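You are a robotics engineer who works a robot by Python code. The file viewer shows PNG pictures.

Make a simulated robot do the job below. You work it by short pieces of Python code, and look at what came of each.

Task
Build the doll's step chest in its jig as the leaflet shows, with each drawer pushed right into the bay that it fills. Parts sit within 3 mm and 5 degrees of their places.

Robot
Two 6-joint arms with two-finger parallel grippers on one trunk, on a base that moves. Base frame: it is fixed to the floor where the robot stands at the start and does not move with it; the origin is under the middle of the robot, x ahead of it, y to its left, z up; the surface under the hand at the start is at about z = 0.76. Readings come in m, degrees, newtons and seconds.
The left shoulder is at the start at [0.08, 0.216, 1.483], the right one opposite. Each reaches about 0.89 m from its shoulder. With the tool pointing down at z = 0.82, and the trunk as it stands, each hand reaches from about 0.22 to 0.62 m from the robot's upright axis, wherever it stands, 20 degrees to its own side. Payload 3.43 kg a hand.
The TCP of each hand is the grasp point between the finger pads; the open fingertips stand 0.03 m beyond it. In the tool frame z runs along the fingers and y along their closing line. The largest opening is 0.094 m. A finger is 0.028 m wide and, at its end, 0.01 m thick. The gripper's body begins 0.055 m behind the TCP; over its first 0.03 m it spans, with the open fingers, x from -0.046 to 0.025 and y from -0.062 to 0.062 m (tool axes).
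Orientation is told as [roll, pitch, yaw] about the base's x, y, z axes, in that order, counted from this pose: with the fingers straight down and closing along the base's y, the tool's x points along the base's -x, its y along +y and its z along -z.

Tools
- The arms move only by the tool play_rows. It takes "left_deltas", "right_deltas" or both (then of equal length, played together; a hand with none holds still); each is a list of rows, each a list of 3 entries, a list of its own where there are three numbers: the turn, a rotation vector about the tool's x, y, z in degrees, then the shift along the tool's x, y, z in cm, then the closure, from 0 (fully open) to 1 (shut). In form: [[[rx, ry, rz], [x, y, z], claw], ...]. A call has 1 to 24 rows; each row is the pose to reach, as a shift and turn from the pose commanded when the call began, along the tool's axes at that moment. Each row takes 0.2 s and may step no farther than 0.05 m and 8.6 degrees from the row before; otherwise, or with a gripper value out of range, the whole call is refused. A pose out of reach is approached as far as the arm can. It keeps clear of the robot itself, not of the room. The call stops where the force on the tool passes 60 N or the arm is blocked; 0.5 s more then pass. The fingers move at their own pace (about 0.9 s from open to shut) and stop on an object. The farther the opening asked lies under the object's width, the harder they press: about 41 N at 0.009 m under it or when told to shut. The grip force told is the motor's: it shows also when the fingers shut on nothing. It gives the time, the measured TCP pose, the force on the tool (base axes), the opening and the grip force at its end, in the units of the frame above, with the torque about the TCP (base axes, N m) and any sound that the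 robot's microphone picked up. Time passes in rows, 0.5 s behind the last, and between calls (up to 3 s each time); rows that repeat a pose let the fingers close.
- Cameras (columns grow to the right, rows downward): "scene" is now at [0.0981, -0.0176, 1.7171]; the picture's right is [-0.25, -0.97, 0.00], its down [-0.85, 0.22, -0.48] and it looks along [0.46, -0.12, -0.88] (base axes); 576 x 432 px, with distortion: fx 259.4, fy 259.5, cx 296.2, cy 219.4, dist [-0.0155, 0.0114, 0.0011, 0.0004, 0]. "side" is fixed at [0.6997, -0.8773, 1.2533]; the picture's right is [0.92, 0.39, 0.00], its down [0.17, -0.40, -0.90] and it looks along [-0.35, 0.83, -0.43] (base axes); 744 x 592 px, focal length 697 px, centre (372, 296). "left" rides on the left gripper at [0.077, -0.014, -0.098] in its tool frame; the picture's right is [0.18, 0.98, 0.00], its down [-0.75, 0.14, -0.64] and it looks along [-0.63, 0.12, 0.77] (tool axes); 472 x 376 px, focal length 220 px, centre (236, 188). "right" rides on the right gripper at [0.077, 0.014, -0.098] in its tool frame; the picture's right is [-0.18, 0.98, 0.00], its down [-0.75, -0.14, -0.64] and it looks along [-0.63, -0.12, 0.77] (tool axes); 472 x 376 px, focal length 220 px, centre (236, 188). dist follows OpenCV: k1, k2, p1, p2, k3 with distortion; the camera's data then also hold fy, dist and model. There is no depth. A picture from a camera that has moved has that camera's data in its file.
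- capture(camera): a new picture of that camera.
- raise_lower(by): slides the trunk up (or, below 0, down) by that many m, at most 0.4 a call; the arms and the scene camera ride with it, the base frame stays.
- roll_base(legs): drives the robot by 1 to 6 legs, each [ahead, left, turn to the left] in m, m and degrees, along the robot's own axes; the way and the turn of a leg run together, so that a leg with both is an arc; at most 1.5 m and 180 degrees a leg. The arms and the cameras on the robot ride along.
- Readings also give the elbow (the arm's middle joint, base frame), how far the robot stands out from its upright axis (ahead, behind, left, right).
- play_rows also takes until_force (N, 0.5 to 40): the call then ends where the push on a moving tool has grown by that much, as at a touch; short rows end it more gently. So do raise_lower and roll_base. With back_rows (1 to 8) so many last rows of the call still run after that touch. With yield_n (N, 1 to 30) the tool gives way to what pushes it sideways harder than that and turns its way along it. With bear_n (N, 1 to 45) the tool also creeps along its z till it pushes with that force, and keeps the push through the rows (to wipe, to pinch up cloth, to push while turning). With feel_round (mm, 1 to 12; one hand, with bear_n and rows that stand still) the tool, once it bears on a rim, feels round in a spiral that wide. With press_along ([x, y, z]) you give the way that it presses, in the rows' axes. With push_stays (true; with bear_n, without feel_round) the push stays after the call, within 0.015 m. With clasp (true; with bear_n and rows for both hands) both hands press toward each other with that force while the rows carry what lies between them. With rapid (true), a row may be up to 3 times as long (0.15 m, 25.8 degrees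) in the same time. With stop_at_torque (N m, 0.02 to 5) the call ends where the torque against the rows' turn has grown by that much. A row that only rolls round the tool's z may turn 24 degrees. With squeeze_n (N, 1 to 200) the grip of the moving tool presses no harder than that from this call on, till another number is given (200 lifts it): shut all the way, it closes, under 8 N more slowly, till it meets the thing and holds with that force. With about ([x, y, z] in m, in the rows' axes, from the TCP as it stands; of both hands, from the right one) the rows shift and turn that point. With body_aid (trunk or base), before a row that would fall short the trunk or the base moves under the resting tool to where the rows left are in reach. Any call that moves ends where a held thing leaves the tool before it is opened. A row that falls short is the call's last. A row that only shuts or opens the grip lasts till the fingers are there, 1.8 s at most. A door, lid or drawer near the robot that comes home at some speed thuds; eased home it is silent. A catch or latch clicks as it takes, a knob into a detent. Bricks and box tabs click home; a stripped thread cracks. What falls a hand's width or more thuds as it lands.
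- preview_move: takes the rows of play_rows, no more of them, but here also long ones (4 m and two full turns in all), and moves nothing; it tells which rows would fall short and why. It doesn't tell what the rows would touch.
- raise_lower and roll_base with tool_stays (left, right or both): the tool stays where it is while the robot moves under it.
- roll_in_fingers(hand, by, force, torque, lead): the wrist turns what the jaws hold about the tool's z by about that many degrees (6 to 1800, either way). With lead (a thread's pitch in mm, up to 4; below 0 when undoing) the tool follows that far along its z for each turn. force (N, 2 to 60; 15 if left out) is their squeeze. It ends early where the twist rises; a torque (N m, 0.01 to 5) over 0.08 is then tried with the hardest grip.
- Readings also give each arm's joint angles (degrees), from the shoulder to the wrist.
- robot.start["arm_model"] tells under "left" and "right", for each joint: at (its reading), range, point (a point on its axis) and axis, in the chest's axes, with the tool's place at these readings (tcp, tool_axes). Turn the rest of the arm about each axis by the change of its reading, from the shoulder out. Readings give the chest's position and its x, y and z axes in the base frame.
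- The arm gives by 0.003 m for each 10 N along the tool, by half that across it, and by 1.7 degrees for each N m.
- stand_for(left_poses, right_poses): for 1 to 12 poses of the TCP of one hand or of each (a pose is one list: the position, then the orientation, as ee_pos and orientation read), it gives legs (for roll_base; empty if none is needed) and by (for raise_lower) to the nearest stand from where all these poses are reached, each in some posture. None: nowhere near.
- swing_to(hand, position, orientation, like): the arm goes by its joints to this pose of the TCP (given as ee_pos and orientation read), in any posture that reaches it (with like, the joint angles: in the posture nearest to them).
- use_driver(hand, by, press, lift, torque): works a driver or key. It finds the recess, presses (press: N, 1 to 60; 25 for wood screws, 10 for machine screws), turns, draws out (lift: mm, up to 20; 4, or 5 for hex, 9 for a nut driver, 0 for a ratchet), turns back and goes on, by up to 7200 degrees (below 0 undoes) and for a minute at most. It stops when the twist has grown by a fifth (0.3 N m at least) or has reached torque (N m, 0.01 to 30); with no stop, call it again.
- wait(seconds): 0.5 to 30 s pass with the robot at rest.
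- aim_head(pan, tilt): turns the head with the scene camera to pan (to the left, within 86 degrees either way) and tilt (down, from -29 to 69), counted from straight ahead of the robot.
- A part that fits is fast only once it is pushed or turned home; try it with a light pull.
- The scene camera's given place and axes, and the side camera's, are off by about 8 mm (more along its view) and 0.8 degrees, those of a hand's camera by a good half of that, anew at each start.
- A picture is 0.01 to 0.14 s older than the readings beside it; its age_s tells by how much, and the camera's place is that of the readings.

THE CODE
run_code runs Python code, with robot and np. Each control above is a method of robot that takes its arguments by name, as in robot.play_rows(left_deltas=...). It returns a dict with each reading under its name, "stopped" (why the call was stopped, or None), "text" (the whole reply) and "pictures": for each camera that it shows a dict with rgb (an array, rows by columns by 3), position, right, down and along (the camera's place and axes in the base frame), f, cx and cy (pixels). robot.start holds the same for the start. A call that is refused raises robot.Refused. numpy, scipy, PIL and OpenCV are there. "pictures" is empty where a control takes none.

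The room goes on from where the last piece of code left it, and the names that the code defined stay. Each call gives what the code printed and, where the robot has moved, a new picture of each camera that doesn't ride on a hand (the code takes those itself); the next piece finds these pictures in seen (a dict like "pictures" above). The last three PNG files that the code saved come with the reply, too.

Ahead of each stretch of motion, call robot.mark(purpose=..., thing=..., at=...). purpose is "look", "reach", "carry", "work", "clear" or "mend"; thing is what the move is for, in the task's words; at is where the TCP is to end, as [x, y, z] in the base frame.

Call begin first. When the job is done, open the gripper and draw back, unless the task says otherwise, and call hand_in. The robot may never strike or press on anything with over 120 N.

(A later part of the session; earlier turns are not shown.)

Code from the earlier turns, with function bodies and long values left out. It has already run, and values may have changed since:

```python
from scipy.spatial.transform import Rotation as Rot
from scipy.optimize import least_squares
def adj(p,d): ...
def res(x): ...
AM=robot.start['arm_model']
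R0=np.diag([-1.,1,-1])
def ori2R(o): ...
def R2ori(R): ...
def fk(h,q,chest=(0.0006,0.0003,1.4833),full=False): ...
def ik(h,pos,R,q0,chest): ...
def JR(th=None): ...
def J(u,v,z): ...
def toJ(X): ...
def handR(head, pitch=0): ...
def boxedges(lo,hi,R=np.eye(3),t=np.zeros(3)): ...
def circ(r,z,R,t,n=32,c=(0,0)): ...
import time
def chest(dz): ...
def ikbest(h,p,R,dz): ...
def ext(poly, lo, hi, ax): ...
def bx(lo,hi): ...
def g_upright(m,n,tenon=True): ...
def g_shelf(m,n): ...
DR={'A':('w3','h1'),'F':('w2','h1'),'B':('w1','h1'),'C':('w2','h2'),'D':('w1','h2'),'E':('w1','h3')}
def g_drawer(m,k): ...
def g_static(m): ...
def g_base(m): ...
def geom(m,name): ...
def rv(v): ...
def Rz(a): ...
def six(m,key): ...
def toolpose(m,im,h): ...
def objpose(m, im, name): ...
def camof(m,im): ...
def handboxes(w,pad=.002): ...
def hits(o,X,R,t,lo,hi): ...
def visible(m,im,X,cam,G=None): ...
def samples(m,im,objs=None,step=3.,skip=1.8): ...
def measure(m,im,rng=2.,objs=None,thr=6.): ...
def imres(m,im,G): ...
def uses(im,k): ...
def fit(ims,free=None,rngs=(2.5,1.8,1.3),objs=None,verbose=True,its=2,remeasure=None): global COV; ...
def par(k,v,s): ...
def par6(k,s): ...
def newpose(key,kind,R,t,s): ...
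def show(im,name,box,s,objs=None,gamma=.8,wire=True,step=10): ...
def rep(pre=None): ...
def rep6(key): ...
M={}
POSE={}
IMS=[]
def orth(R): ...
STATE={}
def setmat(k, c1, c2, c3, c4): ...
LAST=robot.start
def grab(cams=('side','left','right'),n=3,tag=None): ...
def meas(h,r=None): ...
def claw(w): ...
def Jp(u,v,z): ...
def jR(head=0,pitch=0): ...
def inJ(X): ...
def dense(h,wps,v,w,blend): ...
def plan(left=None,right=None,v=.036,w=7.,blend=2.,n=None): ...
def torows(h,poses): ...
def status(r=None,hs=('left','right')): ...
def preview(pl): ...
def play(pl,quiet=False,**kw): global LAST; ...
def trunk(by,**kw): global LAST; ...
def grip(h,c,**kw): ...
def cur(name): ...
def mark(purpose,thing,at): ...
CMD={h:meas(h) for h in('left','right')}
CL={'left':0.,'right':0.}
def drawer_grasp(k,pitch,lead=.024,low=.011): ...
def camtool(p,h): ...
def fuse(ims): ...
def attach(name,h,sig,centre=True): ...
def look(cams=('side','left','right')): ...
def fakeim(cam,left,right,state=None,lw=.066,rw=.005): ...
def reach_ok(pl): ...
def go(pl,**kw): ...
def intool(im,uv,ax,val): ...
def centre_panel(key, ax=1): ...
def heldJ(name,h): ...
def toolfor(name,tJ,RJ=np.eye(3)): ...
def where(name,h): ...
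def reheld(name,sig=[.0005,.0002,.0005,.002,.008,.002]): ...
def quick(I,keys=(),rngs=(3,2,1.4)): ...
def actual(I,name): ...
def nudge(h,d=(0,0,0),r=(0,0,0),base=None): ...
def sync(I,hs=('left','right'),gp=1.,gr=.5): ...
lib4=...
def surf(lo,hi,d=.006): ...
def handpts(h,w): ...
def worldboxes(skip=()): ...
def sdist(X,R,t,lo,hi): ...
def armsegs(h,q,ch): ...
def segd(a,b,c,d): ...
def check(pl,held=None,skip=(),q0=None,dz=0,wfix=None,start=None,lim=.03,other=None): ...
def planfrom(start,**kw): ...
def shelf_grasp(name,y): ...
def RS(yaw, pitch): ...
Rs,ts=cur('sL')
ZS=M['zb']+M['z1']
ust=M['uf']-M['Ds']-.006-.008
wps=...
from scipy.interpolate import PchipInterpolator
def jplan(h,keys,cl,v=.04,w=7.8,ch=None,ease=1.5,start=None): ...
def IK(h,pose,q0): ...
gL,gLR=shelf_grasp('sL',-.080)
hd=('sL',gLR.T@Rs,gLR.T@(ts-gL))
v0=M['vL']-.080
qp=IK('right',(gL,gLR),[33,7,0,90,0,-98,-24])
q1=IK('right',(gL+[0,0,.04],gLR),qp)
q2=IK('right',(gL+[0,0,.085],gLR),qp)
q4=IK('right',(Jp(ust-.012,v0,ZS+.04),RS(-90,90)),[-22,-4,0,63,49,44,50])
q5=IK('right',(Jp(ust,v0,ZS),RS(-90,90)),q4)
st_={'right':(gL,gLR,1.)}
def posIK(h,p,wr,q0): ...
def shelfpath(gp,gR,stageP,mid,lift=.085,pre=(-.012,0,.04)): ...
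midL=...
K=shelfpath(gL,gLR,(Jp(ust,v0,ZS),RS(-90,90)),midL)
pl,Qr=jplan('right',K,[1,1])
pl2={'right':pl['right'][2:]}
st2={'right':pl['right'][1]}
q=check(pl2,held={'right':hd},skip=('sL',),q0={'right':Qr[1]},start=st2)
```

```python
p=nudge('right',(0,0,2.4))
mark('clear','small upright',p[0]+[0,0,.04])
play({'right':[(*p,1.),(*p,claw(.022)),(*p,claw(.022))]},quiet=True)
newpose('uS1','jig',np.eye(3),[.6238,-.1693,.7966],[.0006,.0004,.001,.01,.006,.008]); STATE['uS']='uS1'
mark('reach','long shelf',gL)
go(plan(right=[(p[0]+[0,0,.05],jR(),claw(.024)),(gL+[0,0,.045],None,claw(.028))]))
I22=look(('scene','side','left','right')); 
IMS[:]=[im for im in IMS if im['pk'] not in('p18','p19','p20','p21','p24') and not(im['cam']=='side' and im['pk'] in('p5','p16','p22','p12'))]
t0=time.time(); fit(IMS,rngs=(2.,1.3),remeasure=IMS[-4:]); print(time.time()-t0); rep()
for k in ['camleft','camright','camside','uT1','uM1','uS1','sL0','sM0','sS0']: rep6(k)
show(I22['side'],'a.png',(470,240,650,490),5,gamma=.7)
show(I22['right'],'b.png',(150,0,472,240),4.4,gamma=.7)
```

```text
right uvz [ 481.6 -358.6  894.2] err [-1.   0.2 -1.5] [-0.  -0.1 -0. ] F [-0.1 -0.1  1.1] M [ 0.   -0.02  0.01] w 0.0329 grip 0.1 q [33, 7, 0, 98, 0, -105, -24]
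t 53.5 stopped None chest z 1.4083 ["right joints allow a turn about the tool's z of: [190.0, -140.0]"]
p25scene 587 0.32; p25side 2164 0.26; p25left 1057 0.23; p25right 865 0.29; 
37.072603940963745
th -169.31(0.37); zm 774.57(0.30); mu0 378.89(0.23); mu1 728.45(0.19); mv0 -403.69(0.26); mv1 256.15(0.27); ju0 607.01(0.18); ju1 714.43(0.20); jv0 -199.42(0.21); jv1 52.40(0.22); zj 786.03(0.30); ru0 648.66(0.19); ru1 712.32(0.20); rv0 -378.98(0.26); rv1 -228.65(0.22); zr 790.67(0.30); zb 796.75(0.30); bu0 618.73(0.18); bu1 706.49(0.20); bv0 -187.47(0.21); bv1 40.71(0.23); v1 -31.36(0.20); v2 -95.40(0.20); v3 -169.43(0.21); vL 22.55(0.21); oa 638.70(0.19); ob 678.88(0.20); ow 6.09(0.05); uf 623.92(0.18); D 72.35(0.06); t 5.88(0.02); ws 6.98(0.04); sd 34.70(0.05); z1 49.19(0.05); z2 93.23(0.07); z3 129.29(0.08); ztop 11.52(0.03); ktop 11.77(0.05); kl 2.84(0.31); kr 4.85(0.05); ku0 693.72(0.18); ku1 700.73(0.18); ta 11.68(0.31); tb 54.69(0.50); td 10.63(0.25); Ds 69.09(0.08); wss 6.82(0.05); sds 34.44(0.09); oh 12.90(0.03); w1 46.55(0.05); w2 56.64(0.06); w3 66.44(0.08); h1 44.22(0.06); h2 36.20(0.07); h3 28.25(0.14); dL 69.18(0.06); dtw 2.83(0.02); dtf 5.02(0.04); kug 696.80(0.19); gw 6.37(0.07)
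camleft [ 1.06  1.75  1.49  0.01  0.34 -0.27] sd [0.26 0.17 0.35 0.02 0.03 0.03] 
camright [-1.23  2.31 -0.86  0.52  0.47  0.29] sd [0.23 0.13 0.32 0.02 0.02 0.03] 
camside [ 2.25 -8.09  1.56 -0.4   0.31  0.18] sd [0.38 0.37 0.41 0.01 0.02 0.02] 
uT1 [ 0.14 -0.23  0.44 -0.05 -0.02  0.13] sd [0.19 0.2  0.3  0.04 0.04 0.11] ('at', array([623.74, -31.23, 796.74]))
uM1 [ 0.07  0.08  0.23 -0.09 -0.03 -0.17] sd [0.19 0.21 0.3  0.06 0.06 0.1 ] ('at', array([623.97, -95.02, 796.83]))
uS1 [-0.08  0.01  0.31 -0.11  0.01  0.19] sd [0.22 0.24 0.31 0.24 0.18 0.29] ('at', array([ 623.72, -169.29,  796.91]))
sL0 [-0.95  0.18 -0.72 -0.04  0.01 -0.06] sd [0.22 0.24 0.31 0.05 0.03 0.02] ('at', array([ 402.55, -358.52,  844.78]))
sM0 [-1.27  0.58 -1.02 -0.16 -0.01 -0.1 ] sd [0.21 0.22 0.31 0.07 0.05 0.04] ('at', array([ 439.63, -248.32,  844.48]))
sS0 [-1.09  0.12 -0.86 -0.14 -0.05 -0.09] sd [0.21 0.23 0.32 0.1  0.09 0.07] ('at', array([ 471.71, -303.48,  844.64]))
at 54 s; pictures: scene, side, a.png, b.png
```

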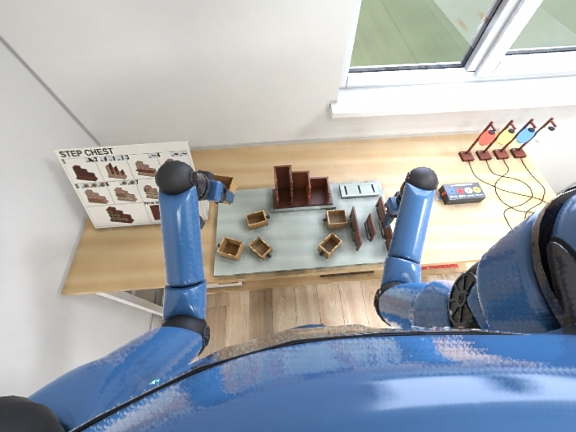

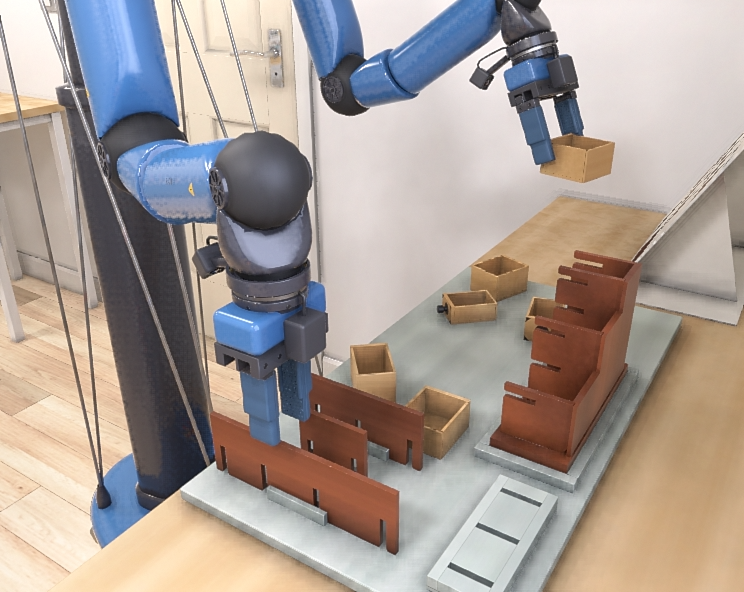

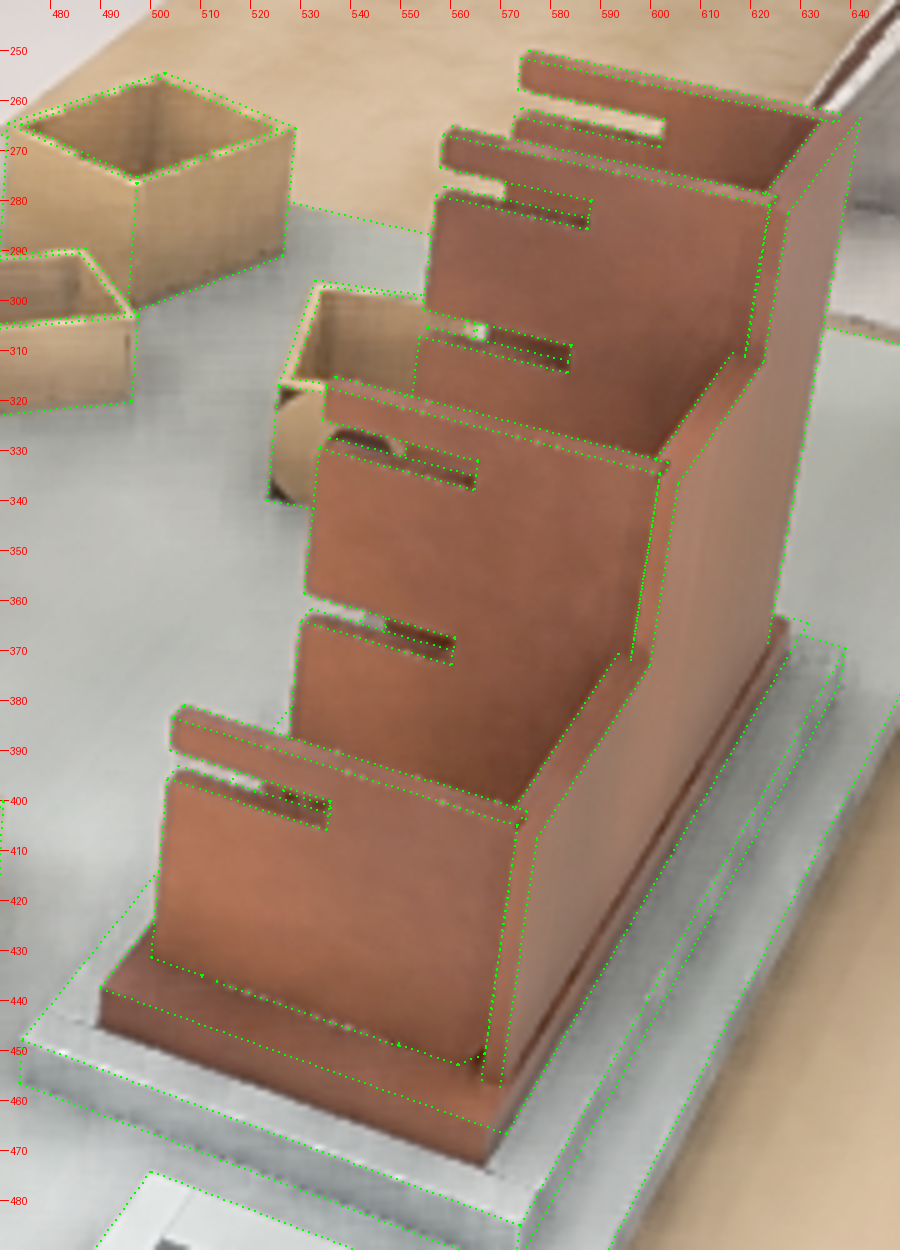

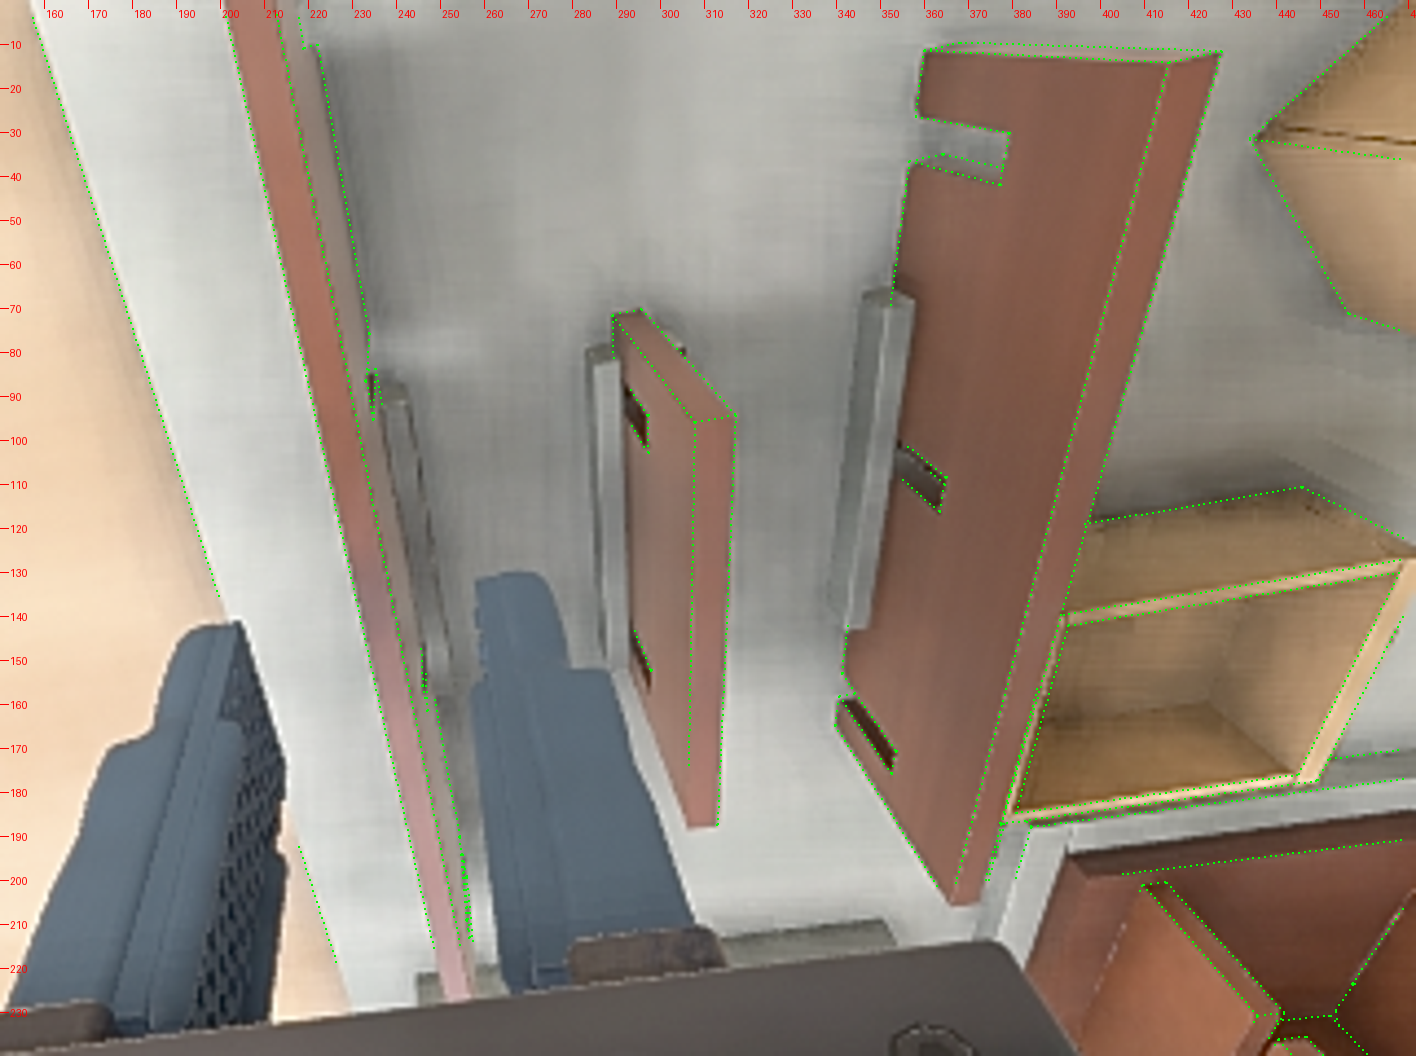

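```python
sync(I22,('right',),.6,.5)
gL,gLR=shelf_grasp('sL',-.080)
go(plan(right=[(gL,gLR,claw(.018))],v=.022),quiet=True)
r=grip('right',1.0)
kL=attach('sL','right',[.001]*3+[.012]*3); centre_panel(kL,2)
I23=look(('side','right')); quick(I23,[kL]); rep6(kL)
ZS=M['zb']+M['z1']; VOFF=.0002
def shelf_t(name,du,dz=0): return toolfor(name,[M['uf']+du,M['vL']+VOFF,M['zb']+M[{'sL':'z1','sM':'z2','sS':'z3'}[name]]+dz])
stage=shelf_t('sL',-M['Ds']-.008); print(inJ(stage[0]))
midL=[((.495,-.31,.975),(3,-95,10)),((.505,-.22,.985),(12,-62,42)),((.515,-.12,.965),(30,-18,48)),((.523,-.07,.928),(50,20,42))]
K=shelfpath(*CMD['right'],stage,midL); pl,Qr=jplan('right',K,[1,1])
q=check({'right':pl['right'][1:]},q0={'right':Qr[0]},start={'right':pl['right'][0]}); preview(pl)
```

```text
right sync [-1.22 -0.22 -0.7 ] [-0.03 -0.04  0.01]
right uvz [ 482.5 -359.   851.1] err [-0.1 -0.4  0.3] [-0.   0.2  0. ] F [0.  1.1 0.7] M [ 0.06  0.01 -0.01] w 0.0048 grip 41.2 q [33, 7, 0, 90, 0, -97, -24]
t 55.7 stopped None chest z 1.4082 ["right joints allow a turn about the tool's z of: [190.0, -140.0]"]
p26side 2109 0.25; p26right 643 0.24; 
sLh26 [-0.35 -0.08  0.74 -0.05 -0.23  0.  ] sd [0.12 0.06 0.17 0.08 0.09 0.06] ('at', array([79.65, -0.08,  6.71]))
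[ 0.5404 -0.0569  0.846 ]
right 23 rows; joint margins [ 74  43  99  21 104   3 123] ikerr 0.0 max step [ 6  5  0 11  6 12  8] end [-23  -4   0  63  51  44  49]
    held-uS 8@22, held-uT 8@22, held-base 8@22, held-uM 8@22, body-B 9@22, held-static 15@0, body-static 19@22, held-sM 22@7, wrist-B 24@22
    arm to arm 148@20
rows 24 every row is in reach
at 56 s; pictures: scene, side
```

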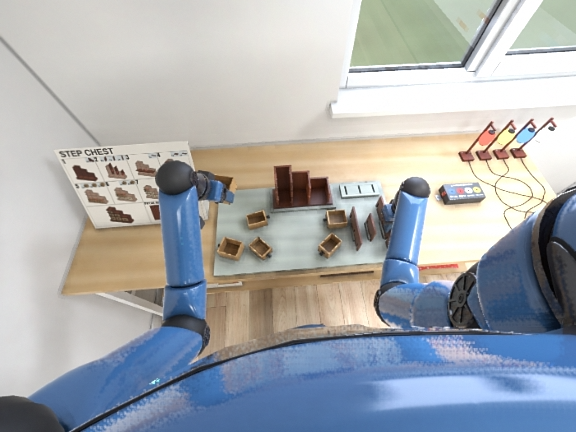

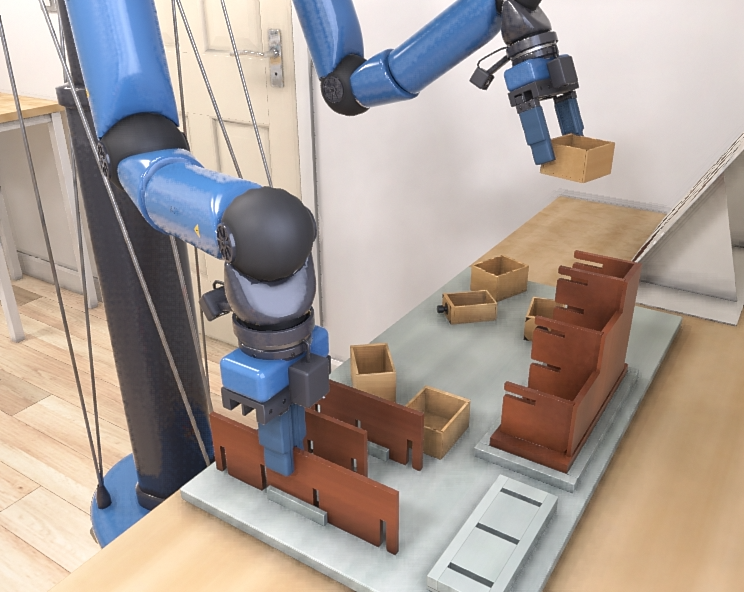

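```python
pl,Qr=jplan('right',K[:-1],[1,1]); print(len(Qr))
mark('carry','long shelf',shelf_t('sL',0)[0])
go(pl)
k2=reheld('sL'); I24=look(); quick(I24,[k2],rngs=(4,2.5,1.4)); rep6(k2); actual(I24,'sL'); where('sL','right')
show(I24['right'],'a.png',(0,0,472,260),3,gamma=.7)
show(I24['left'],'b.png',(0,0,240,200),5,gamma=.7)
show(I24['side'],'c.png',(270,220,650,490),3.6,gamma=.7)
```

```text
23
right uvz [527.3 -57.  884.6] err [-1.1 -0.  -1.4] [-0.4   0.35  0.08] F [ 0.1  0.3 -1.3] M [0.03 0.01 0.04] w 0.0048 grip 40.3 q [-24, -10, 0, 77, 60, 40, 36]
t 60.9 stopped None chest z 1.4083 ["right joints allow a turn about the tool's z of: [130.0, -210.0]"]
p27side 2028 0.25; p27left 1024 0.26; p27right 688 0.25; 
sLh27 [ 0.08 -0.09  0.    0.01  0.07 -0.06] sd [0.14 0.05 0.17 0.06 0.07 0.04] ('at', array([79.73, -0.16,  6.71]))
sL is at [533.36  22.88 884.31] rot [-0.39  0.17  0.25]
sL at [534.83  22.83 885.86] rot [-0.06  0.    0.07]
at 61 s; pictures: scene, side, a.png, b.png, c.png
```

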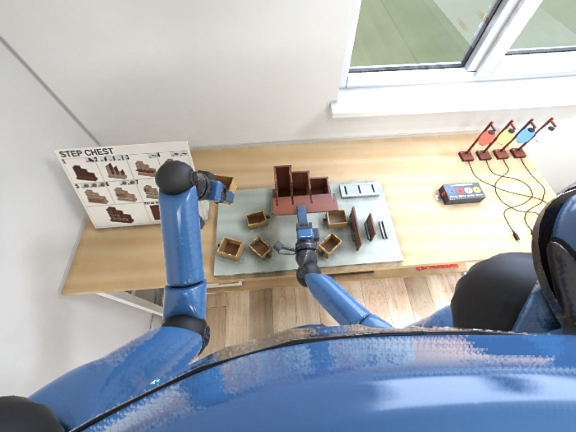

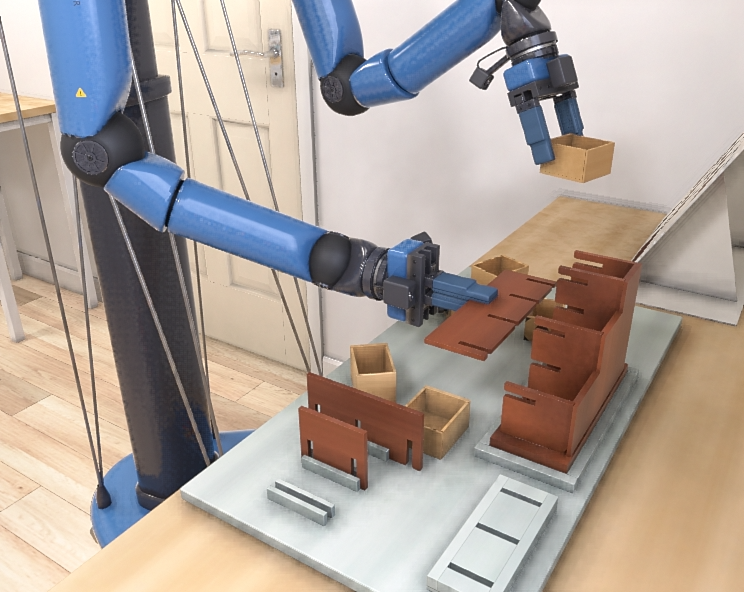

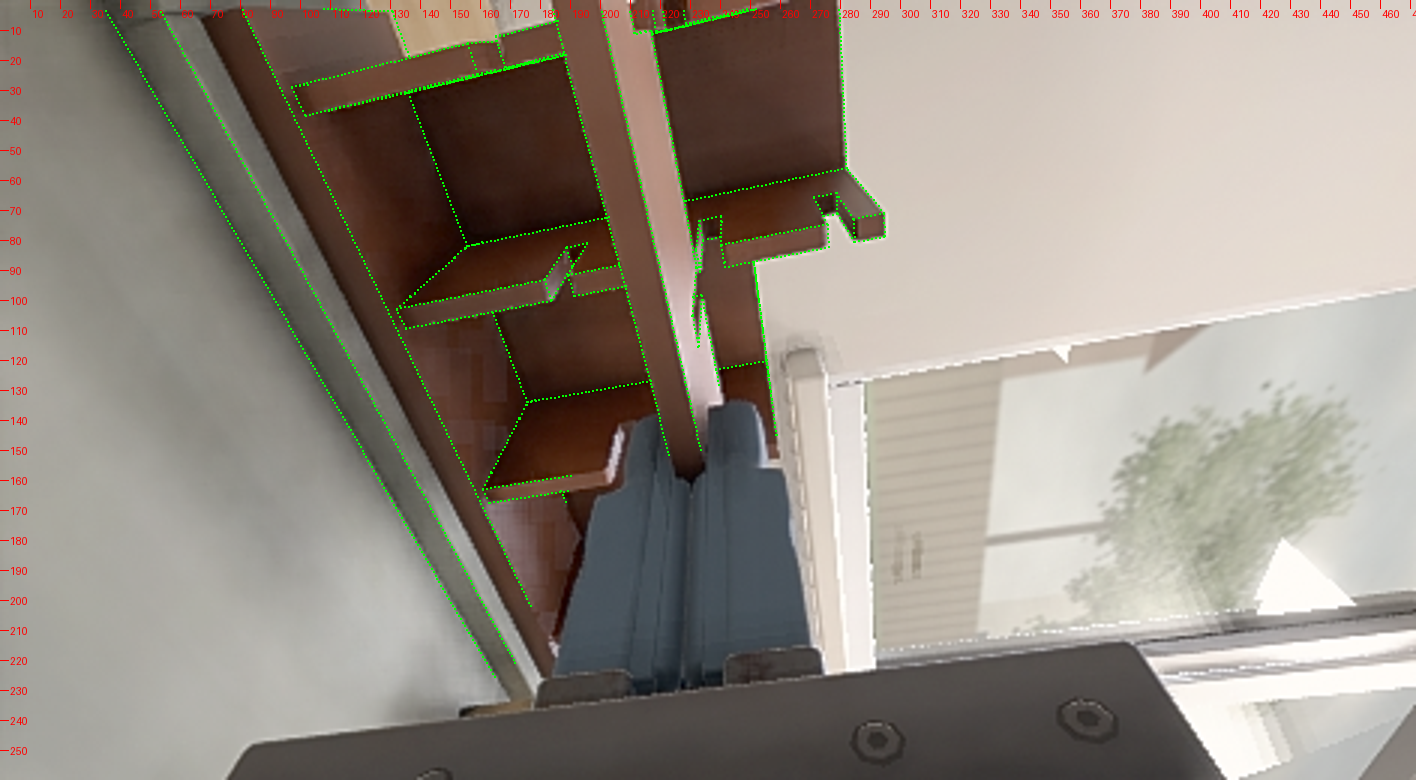

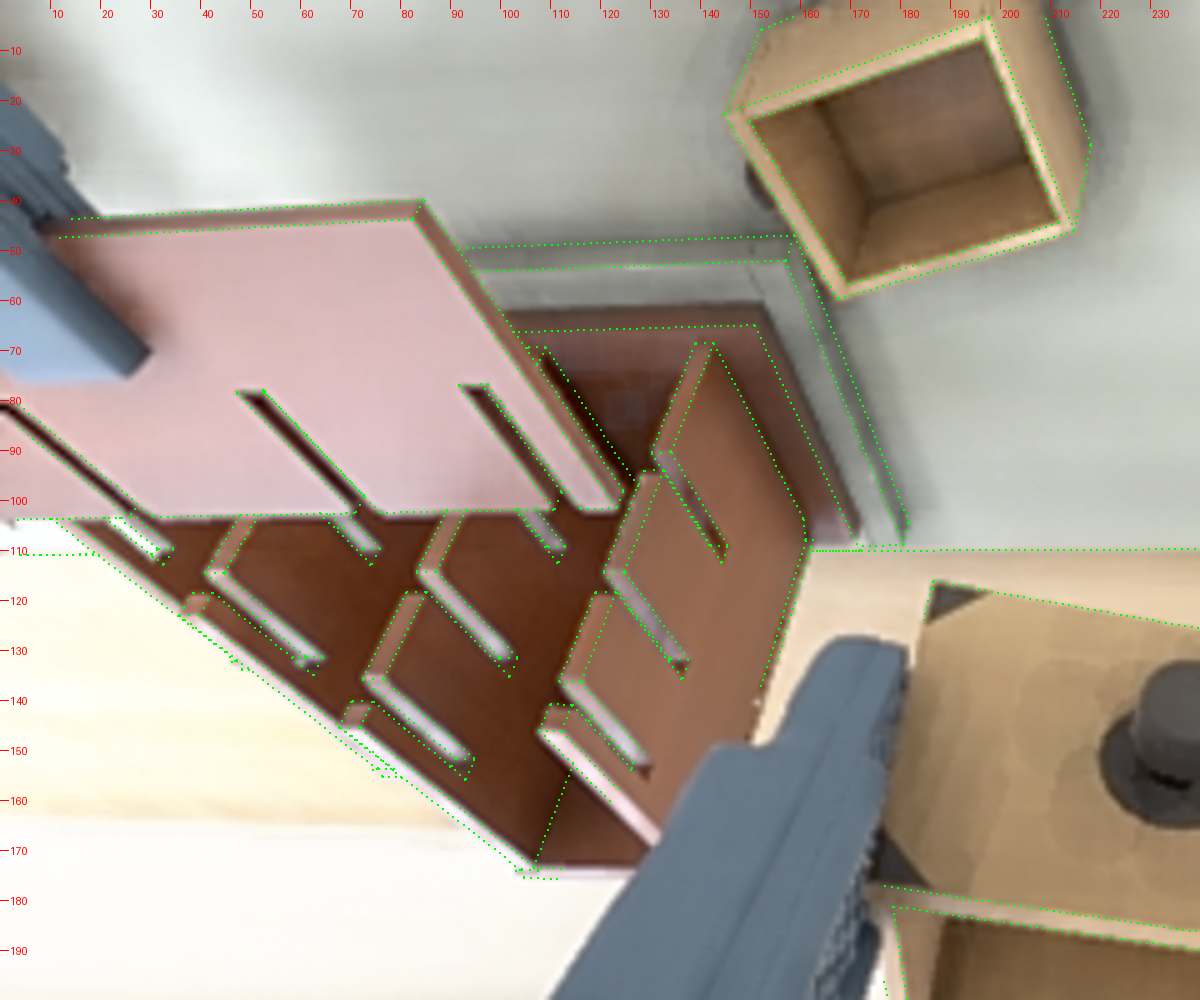

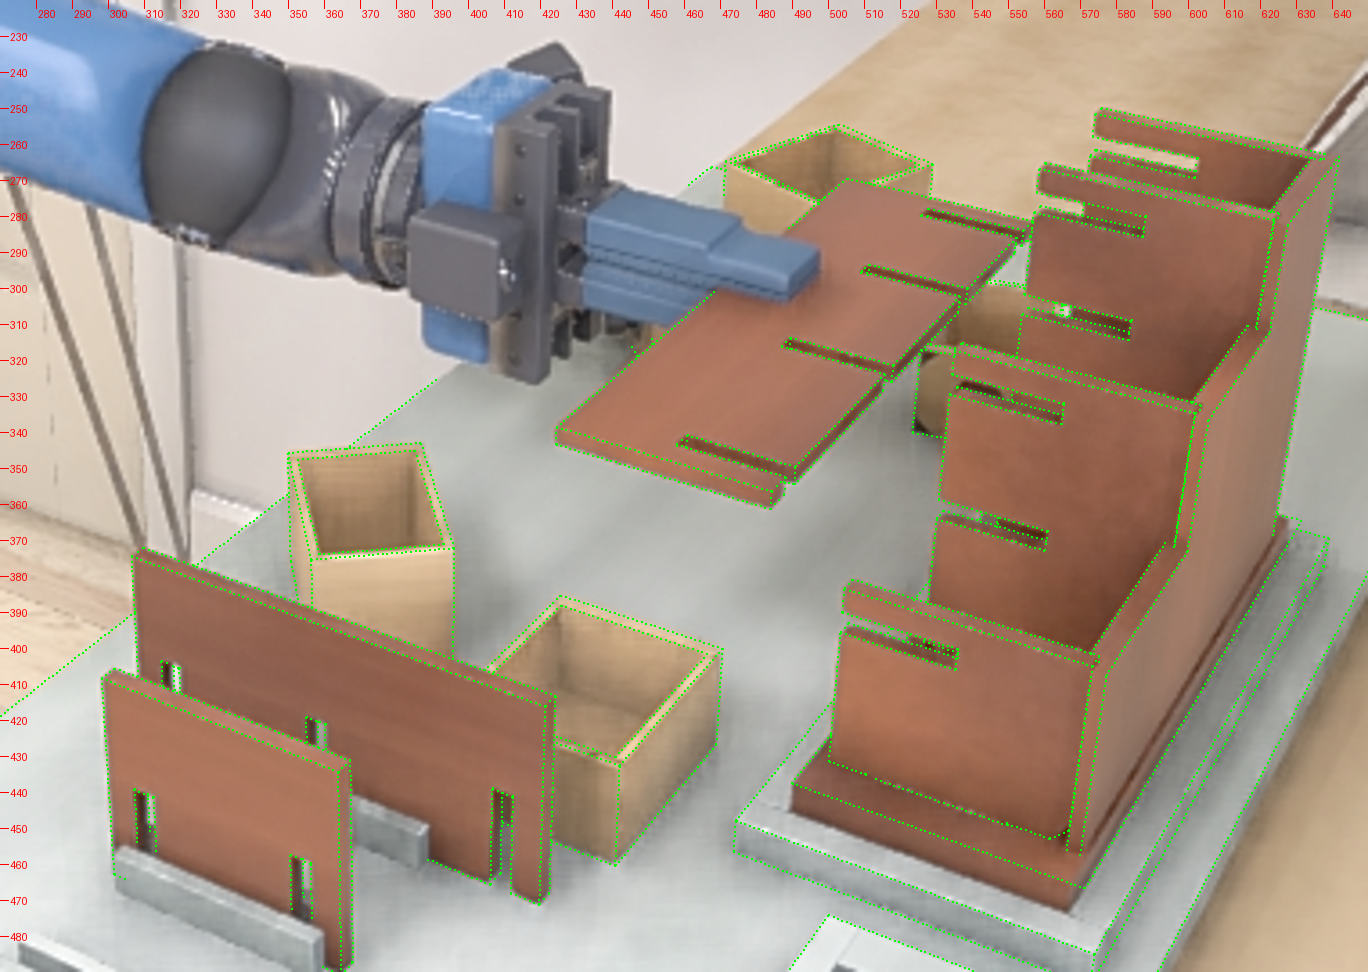

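```python
sync(I24,('right',),.7,.5)
stage=shelf_t('sL',-M['Ds']-.004)
go(plan(right=[stage],v=.018,blend=1.5))
I25=look(); quick(I25); actual(I25,'sL'); where('sL','right'); print('aim',M['vL']+VOFF,M['zb']+M['z1'])
show(I25['side'],'c.png',(270,250,650,490),3.6,gamma=.7)
```

```text
right sync [-1.22  0.03 -1.07] [-0.33  0.17  0.18]
right uvz [544.2 -55.6 847.6] err [-0.1  1.4  1.6] [ 0.04 -0.04 -0.24] F [-0.5 -0.2 -0.1] M [0.01 0.05 0.02] w 0.0048 grip 40.9 q [-23, -4, 0, 62, 51, 44, 49]
t 62.1 stopped None chest z 1.4083 ["right joints allow a turn about the tool's z of: [120.0, -220.0]"]
p28side 2042 0.25; p28left 1000 0.25; p28right 652 0.26; 
sL is at [550.87  23.71 845.76] rot [ 0.07 -0.13 -0.17]
sL at [550.83  22.75 845.94] rot [-0.  0. -0.]
aim 0.022750392929677343 0.8459416393989866
at 62 s; pictures: scene, side, c.png
```

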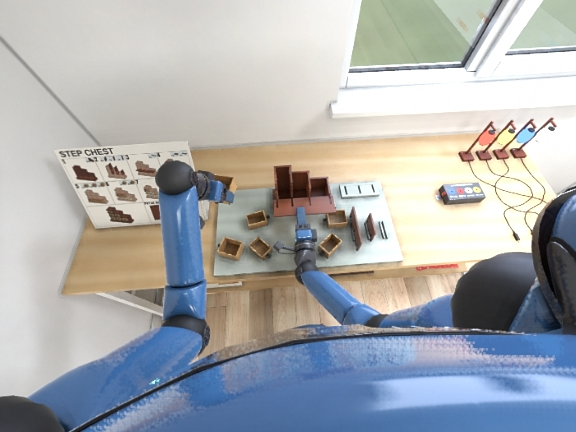

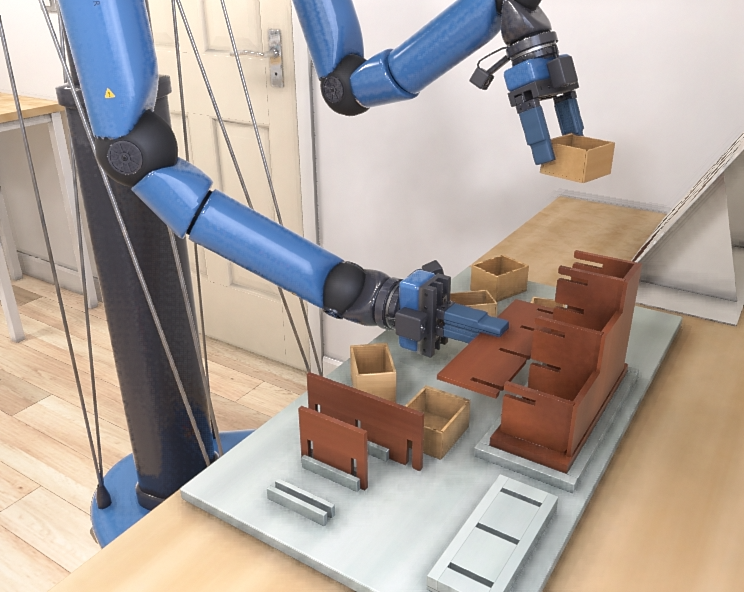

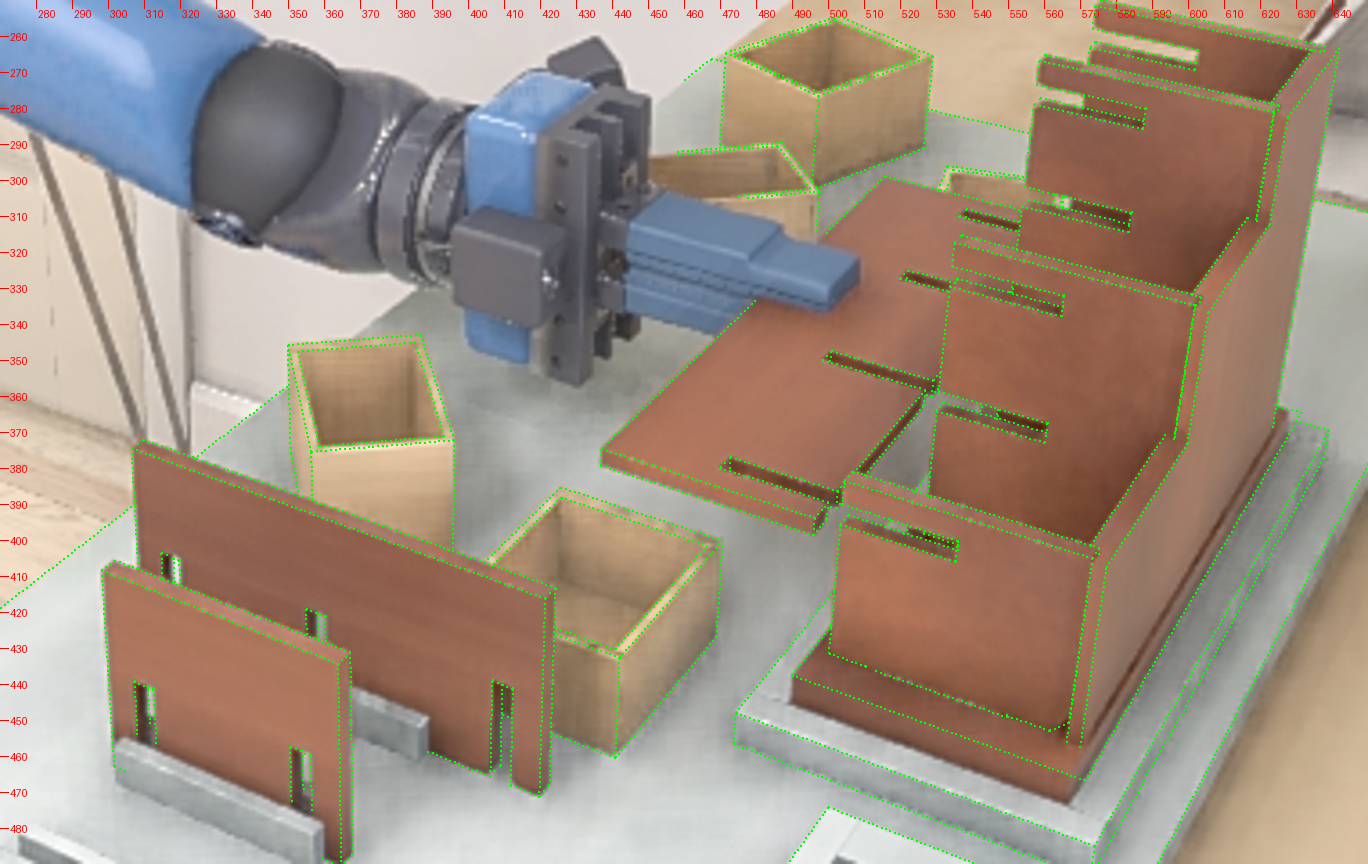

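```python
mark('work','long shelf',shelf_t('sL',0)[0])
rows=[nudge('right',(u,-.7,0),(0,0,.05)) for u in(2,5,9,14,19,24,29,34)]
r=play({'right':[(*p,1.) for p in rows]},until_force=6)
I26=look(); quick(I26); actual(I26,'sL'); where('sL','right')
```

```text
right uvz [577.8 -57.6 847. ] err [-0.6  0.1  1. ] [ 0.04  0.06 -0.19] F [0.1 0.4 0.2] M [-0.02  0.04  0.04] w 0.0048 grip 41.7 q [-19, 1, 0, 57, 46, 42, 52]
t 64.1 stopped None chest z 1.4082 ["right joints allow a turn about the tool's z of: [120.0, -220.0]"]
p29side 1921 0.26; p29left 937 0.24; p29right 676 0.3; 
sL is at [584.74  22.56 845.32] rot [ 0.07 -0.01 -0.06]
sL at [584.76  22.06 845.94] rot [-0.    0.    0.05]
at 64 s; pictures: scene, side
```

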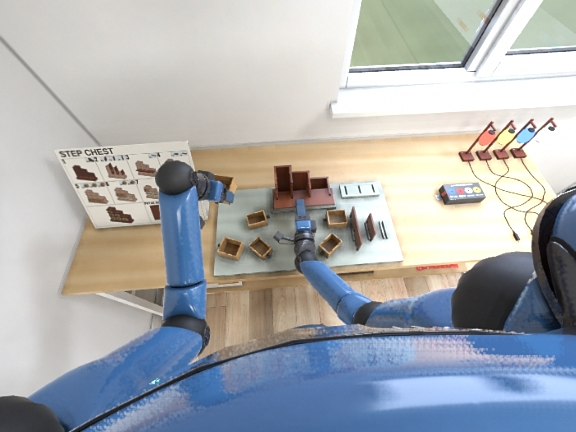

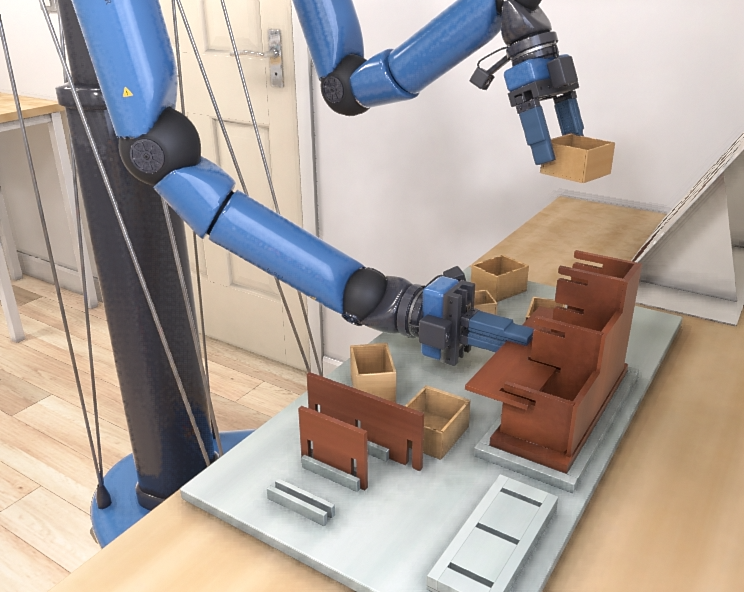

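```python
rows=[nudge('right',(u,0,.65),(-.03,0,0)) for u in(2,5,8,12,17,22,27,32,37,40,43)]
r=play({'right':[(*p,1.) for p in rows]},until_force=9)
k2=reheld('sL'); I27=look(); quick(I27,[k2]); actual(I27,'sL'); where('sL','right')
show(I27['side'],'a.png',(470,240,650,490),5,gamma=.7)
show(I27['left'],'b.png',(0,40,190,190),7,gamma=.7)
```

```text
right uvz [618.6 -58.1 847.7] err [-2.7 -0.4  1. ] [-0.03  0.26  0.01] F [-4.   0.5 -0.3] M [0.03 0.11 0.17] w 0.0048 grip 41.0 q [-16, 8, 0, 48, 40, 41, 57]
t 66.7 stopped None chest z 1.4075 ["right joints allow a turn about the tool's z of: [110.0, -230.0]"]
p30side 1836 0.32; p30left 930 0.28; p30right 665 0.31; 
sL is at [624.33  22.38 846.48] rot [0.15 0.1  0.01]
sL at [627.6   22.24 846.55] rot [0.05 0.01 0.02]
at 67 s; pictures: scene, side, a.png, b.png
```

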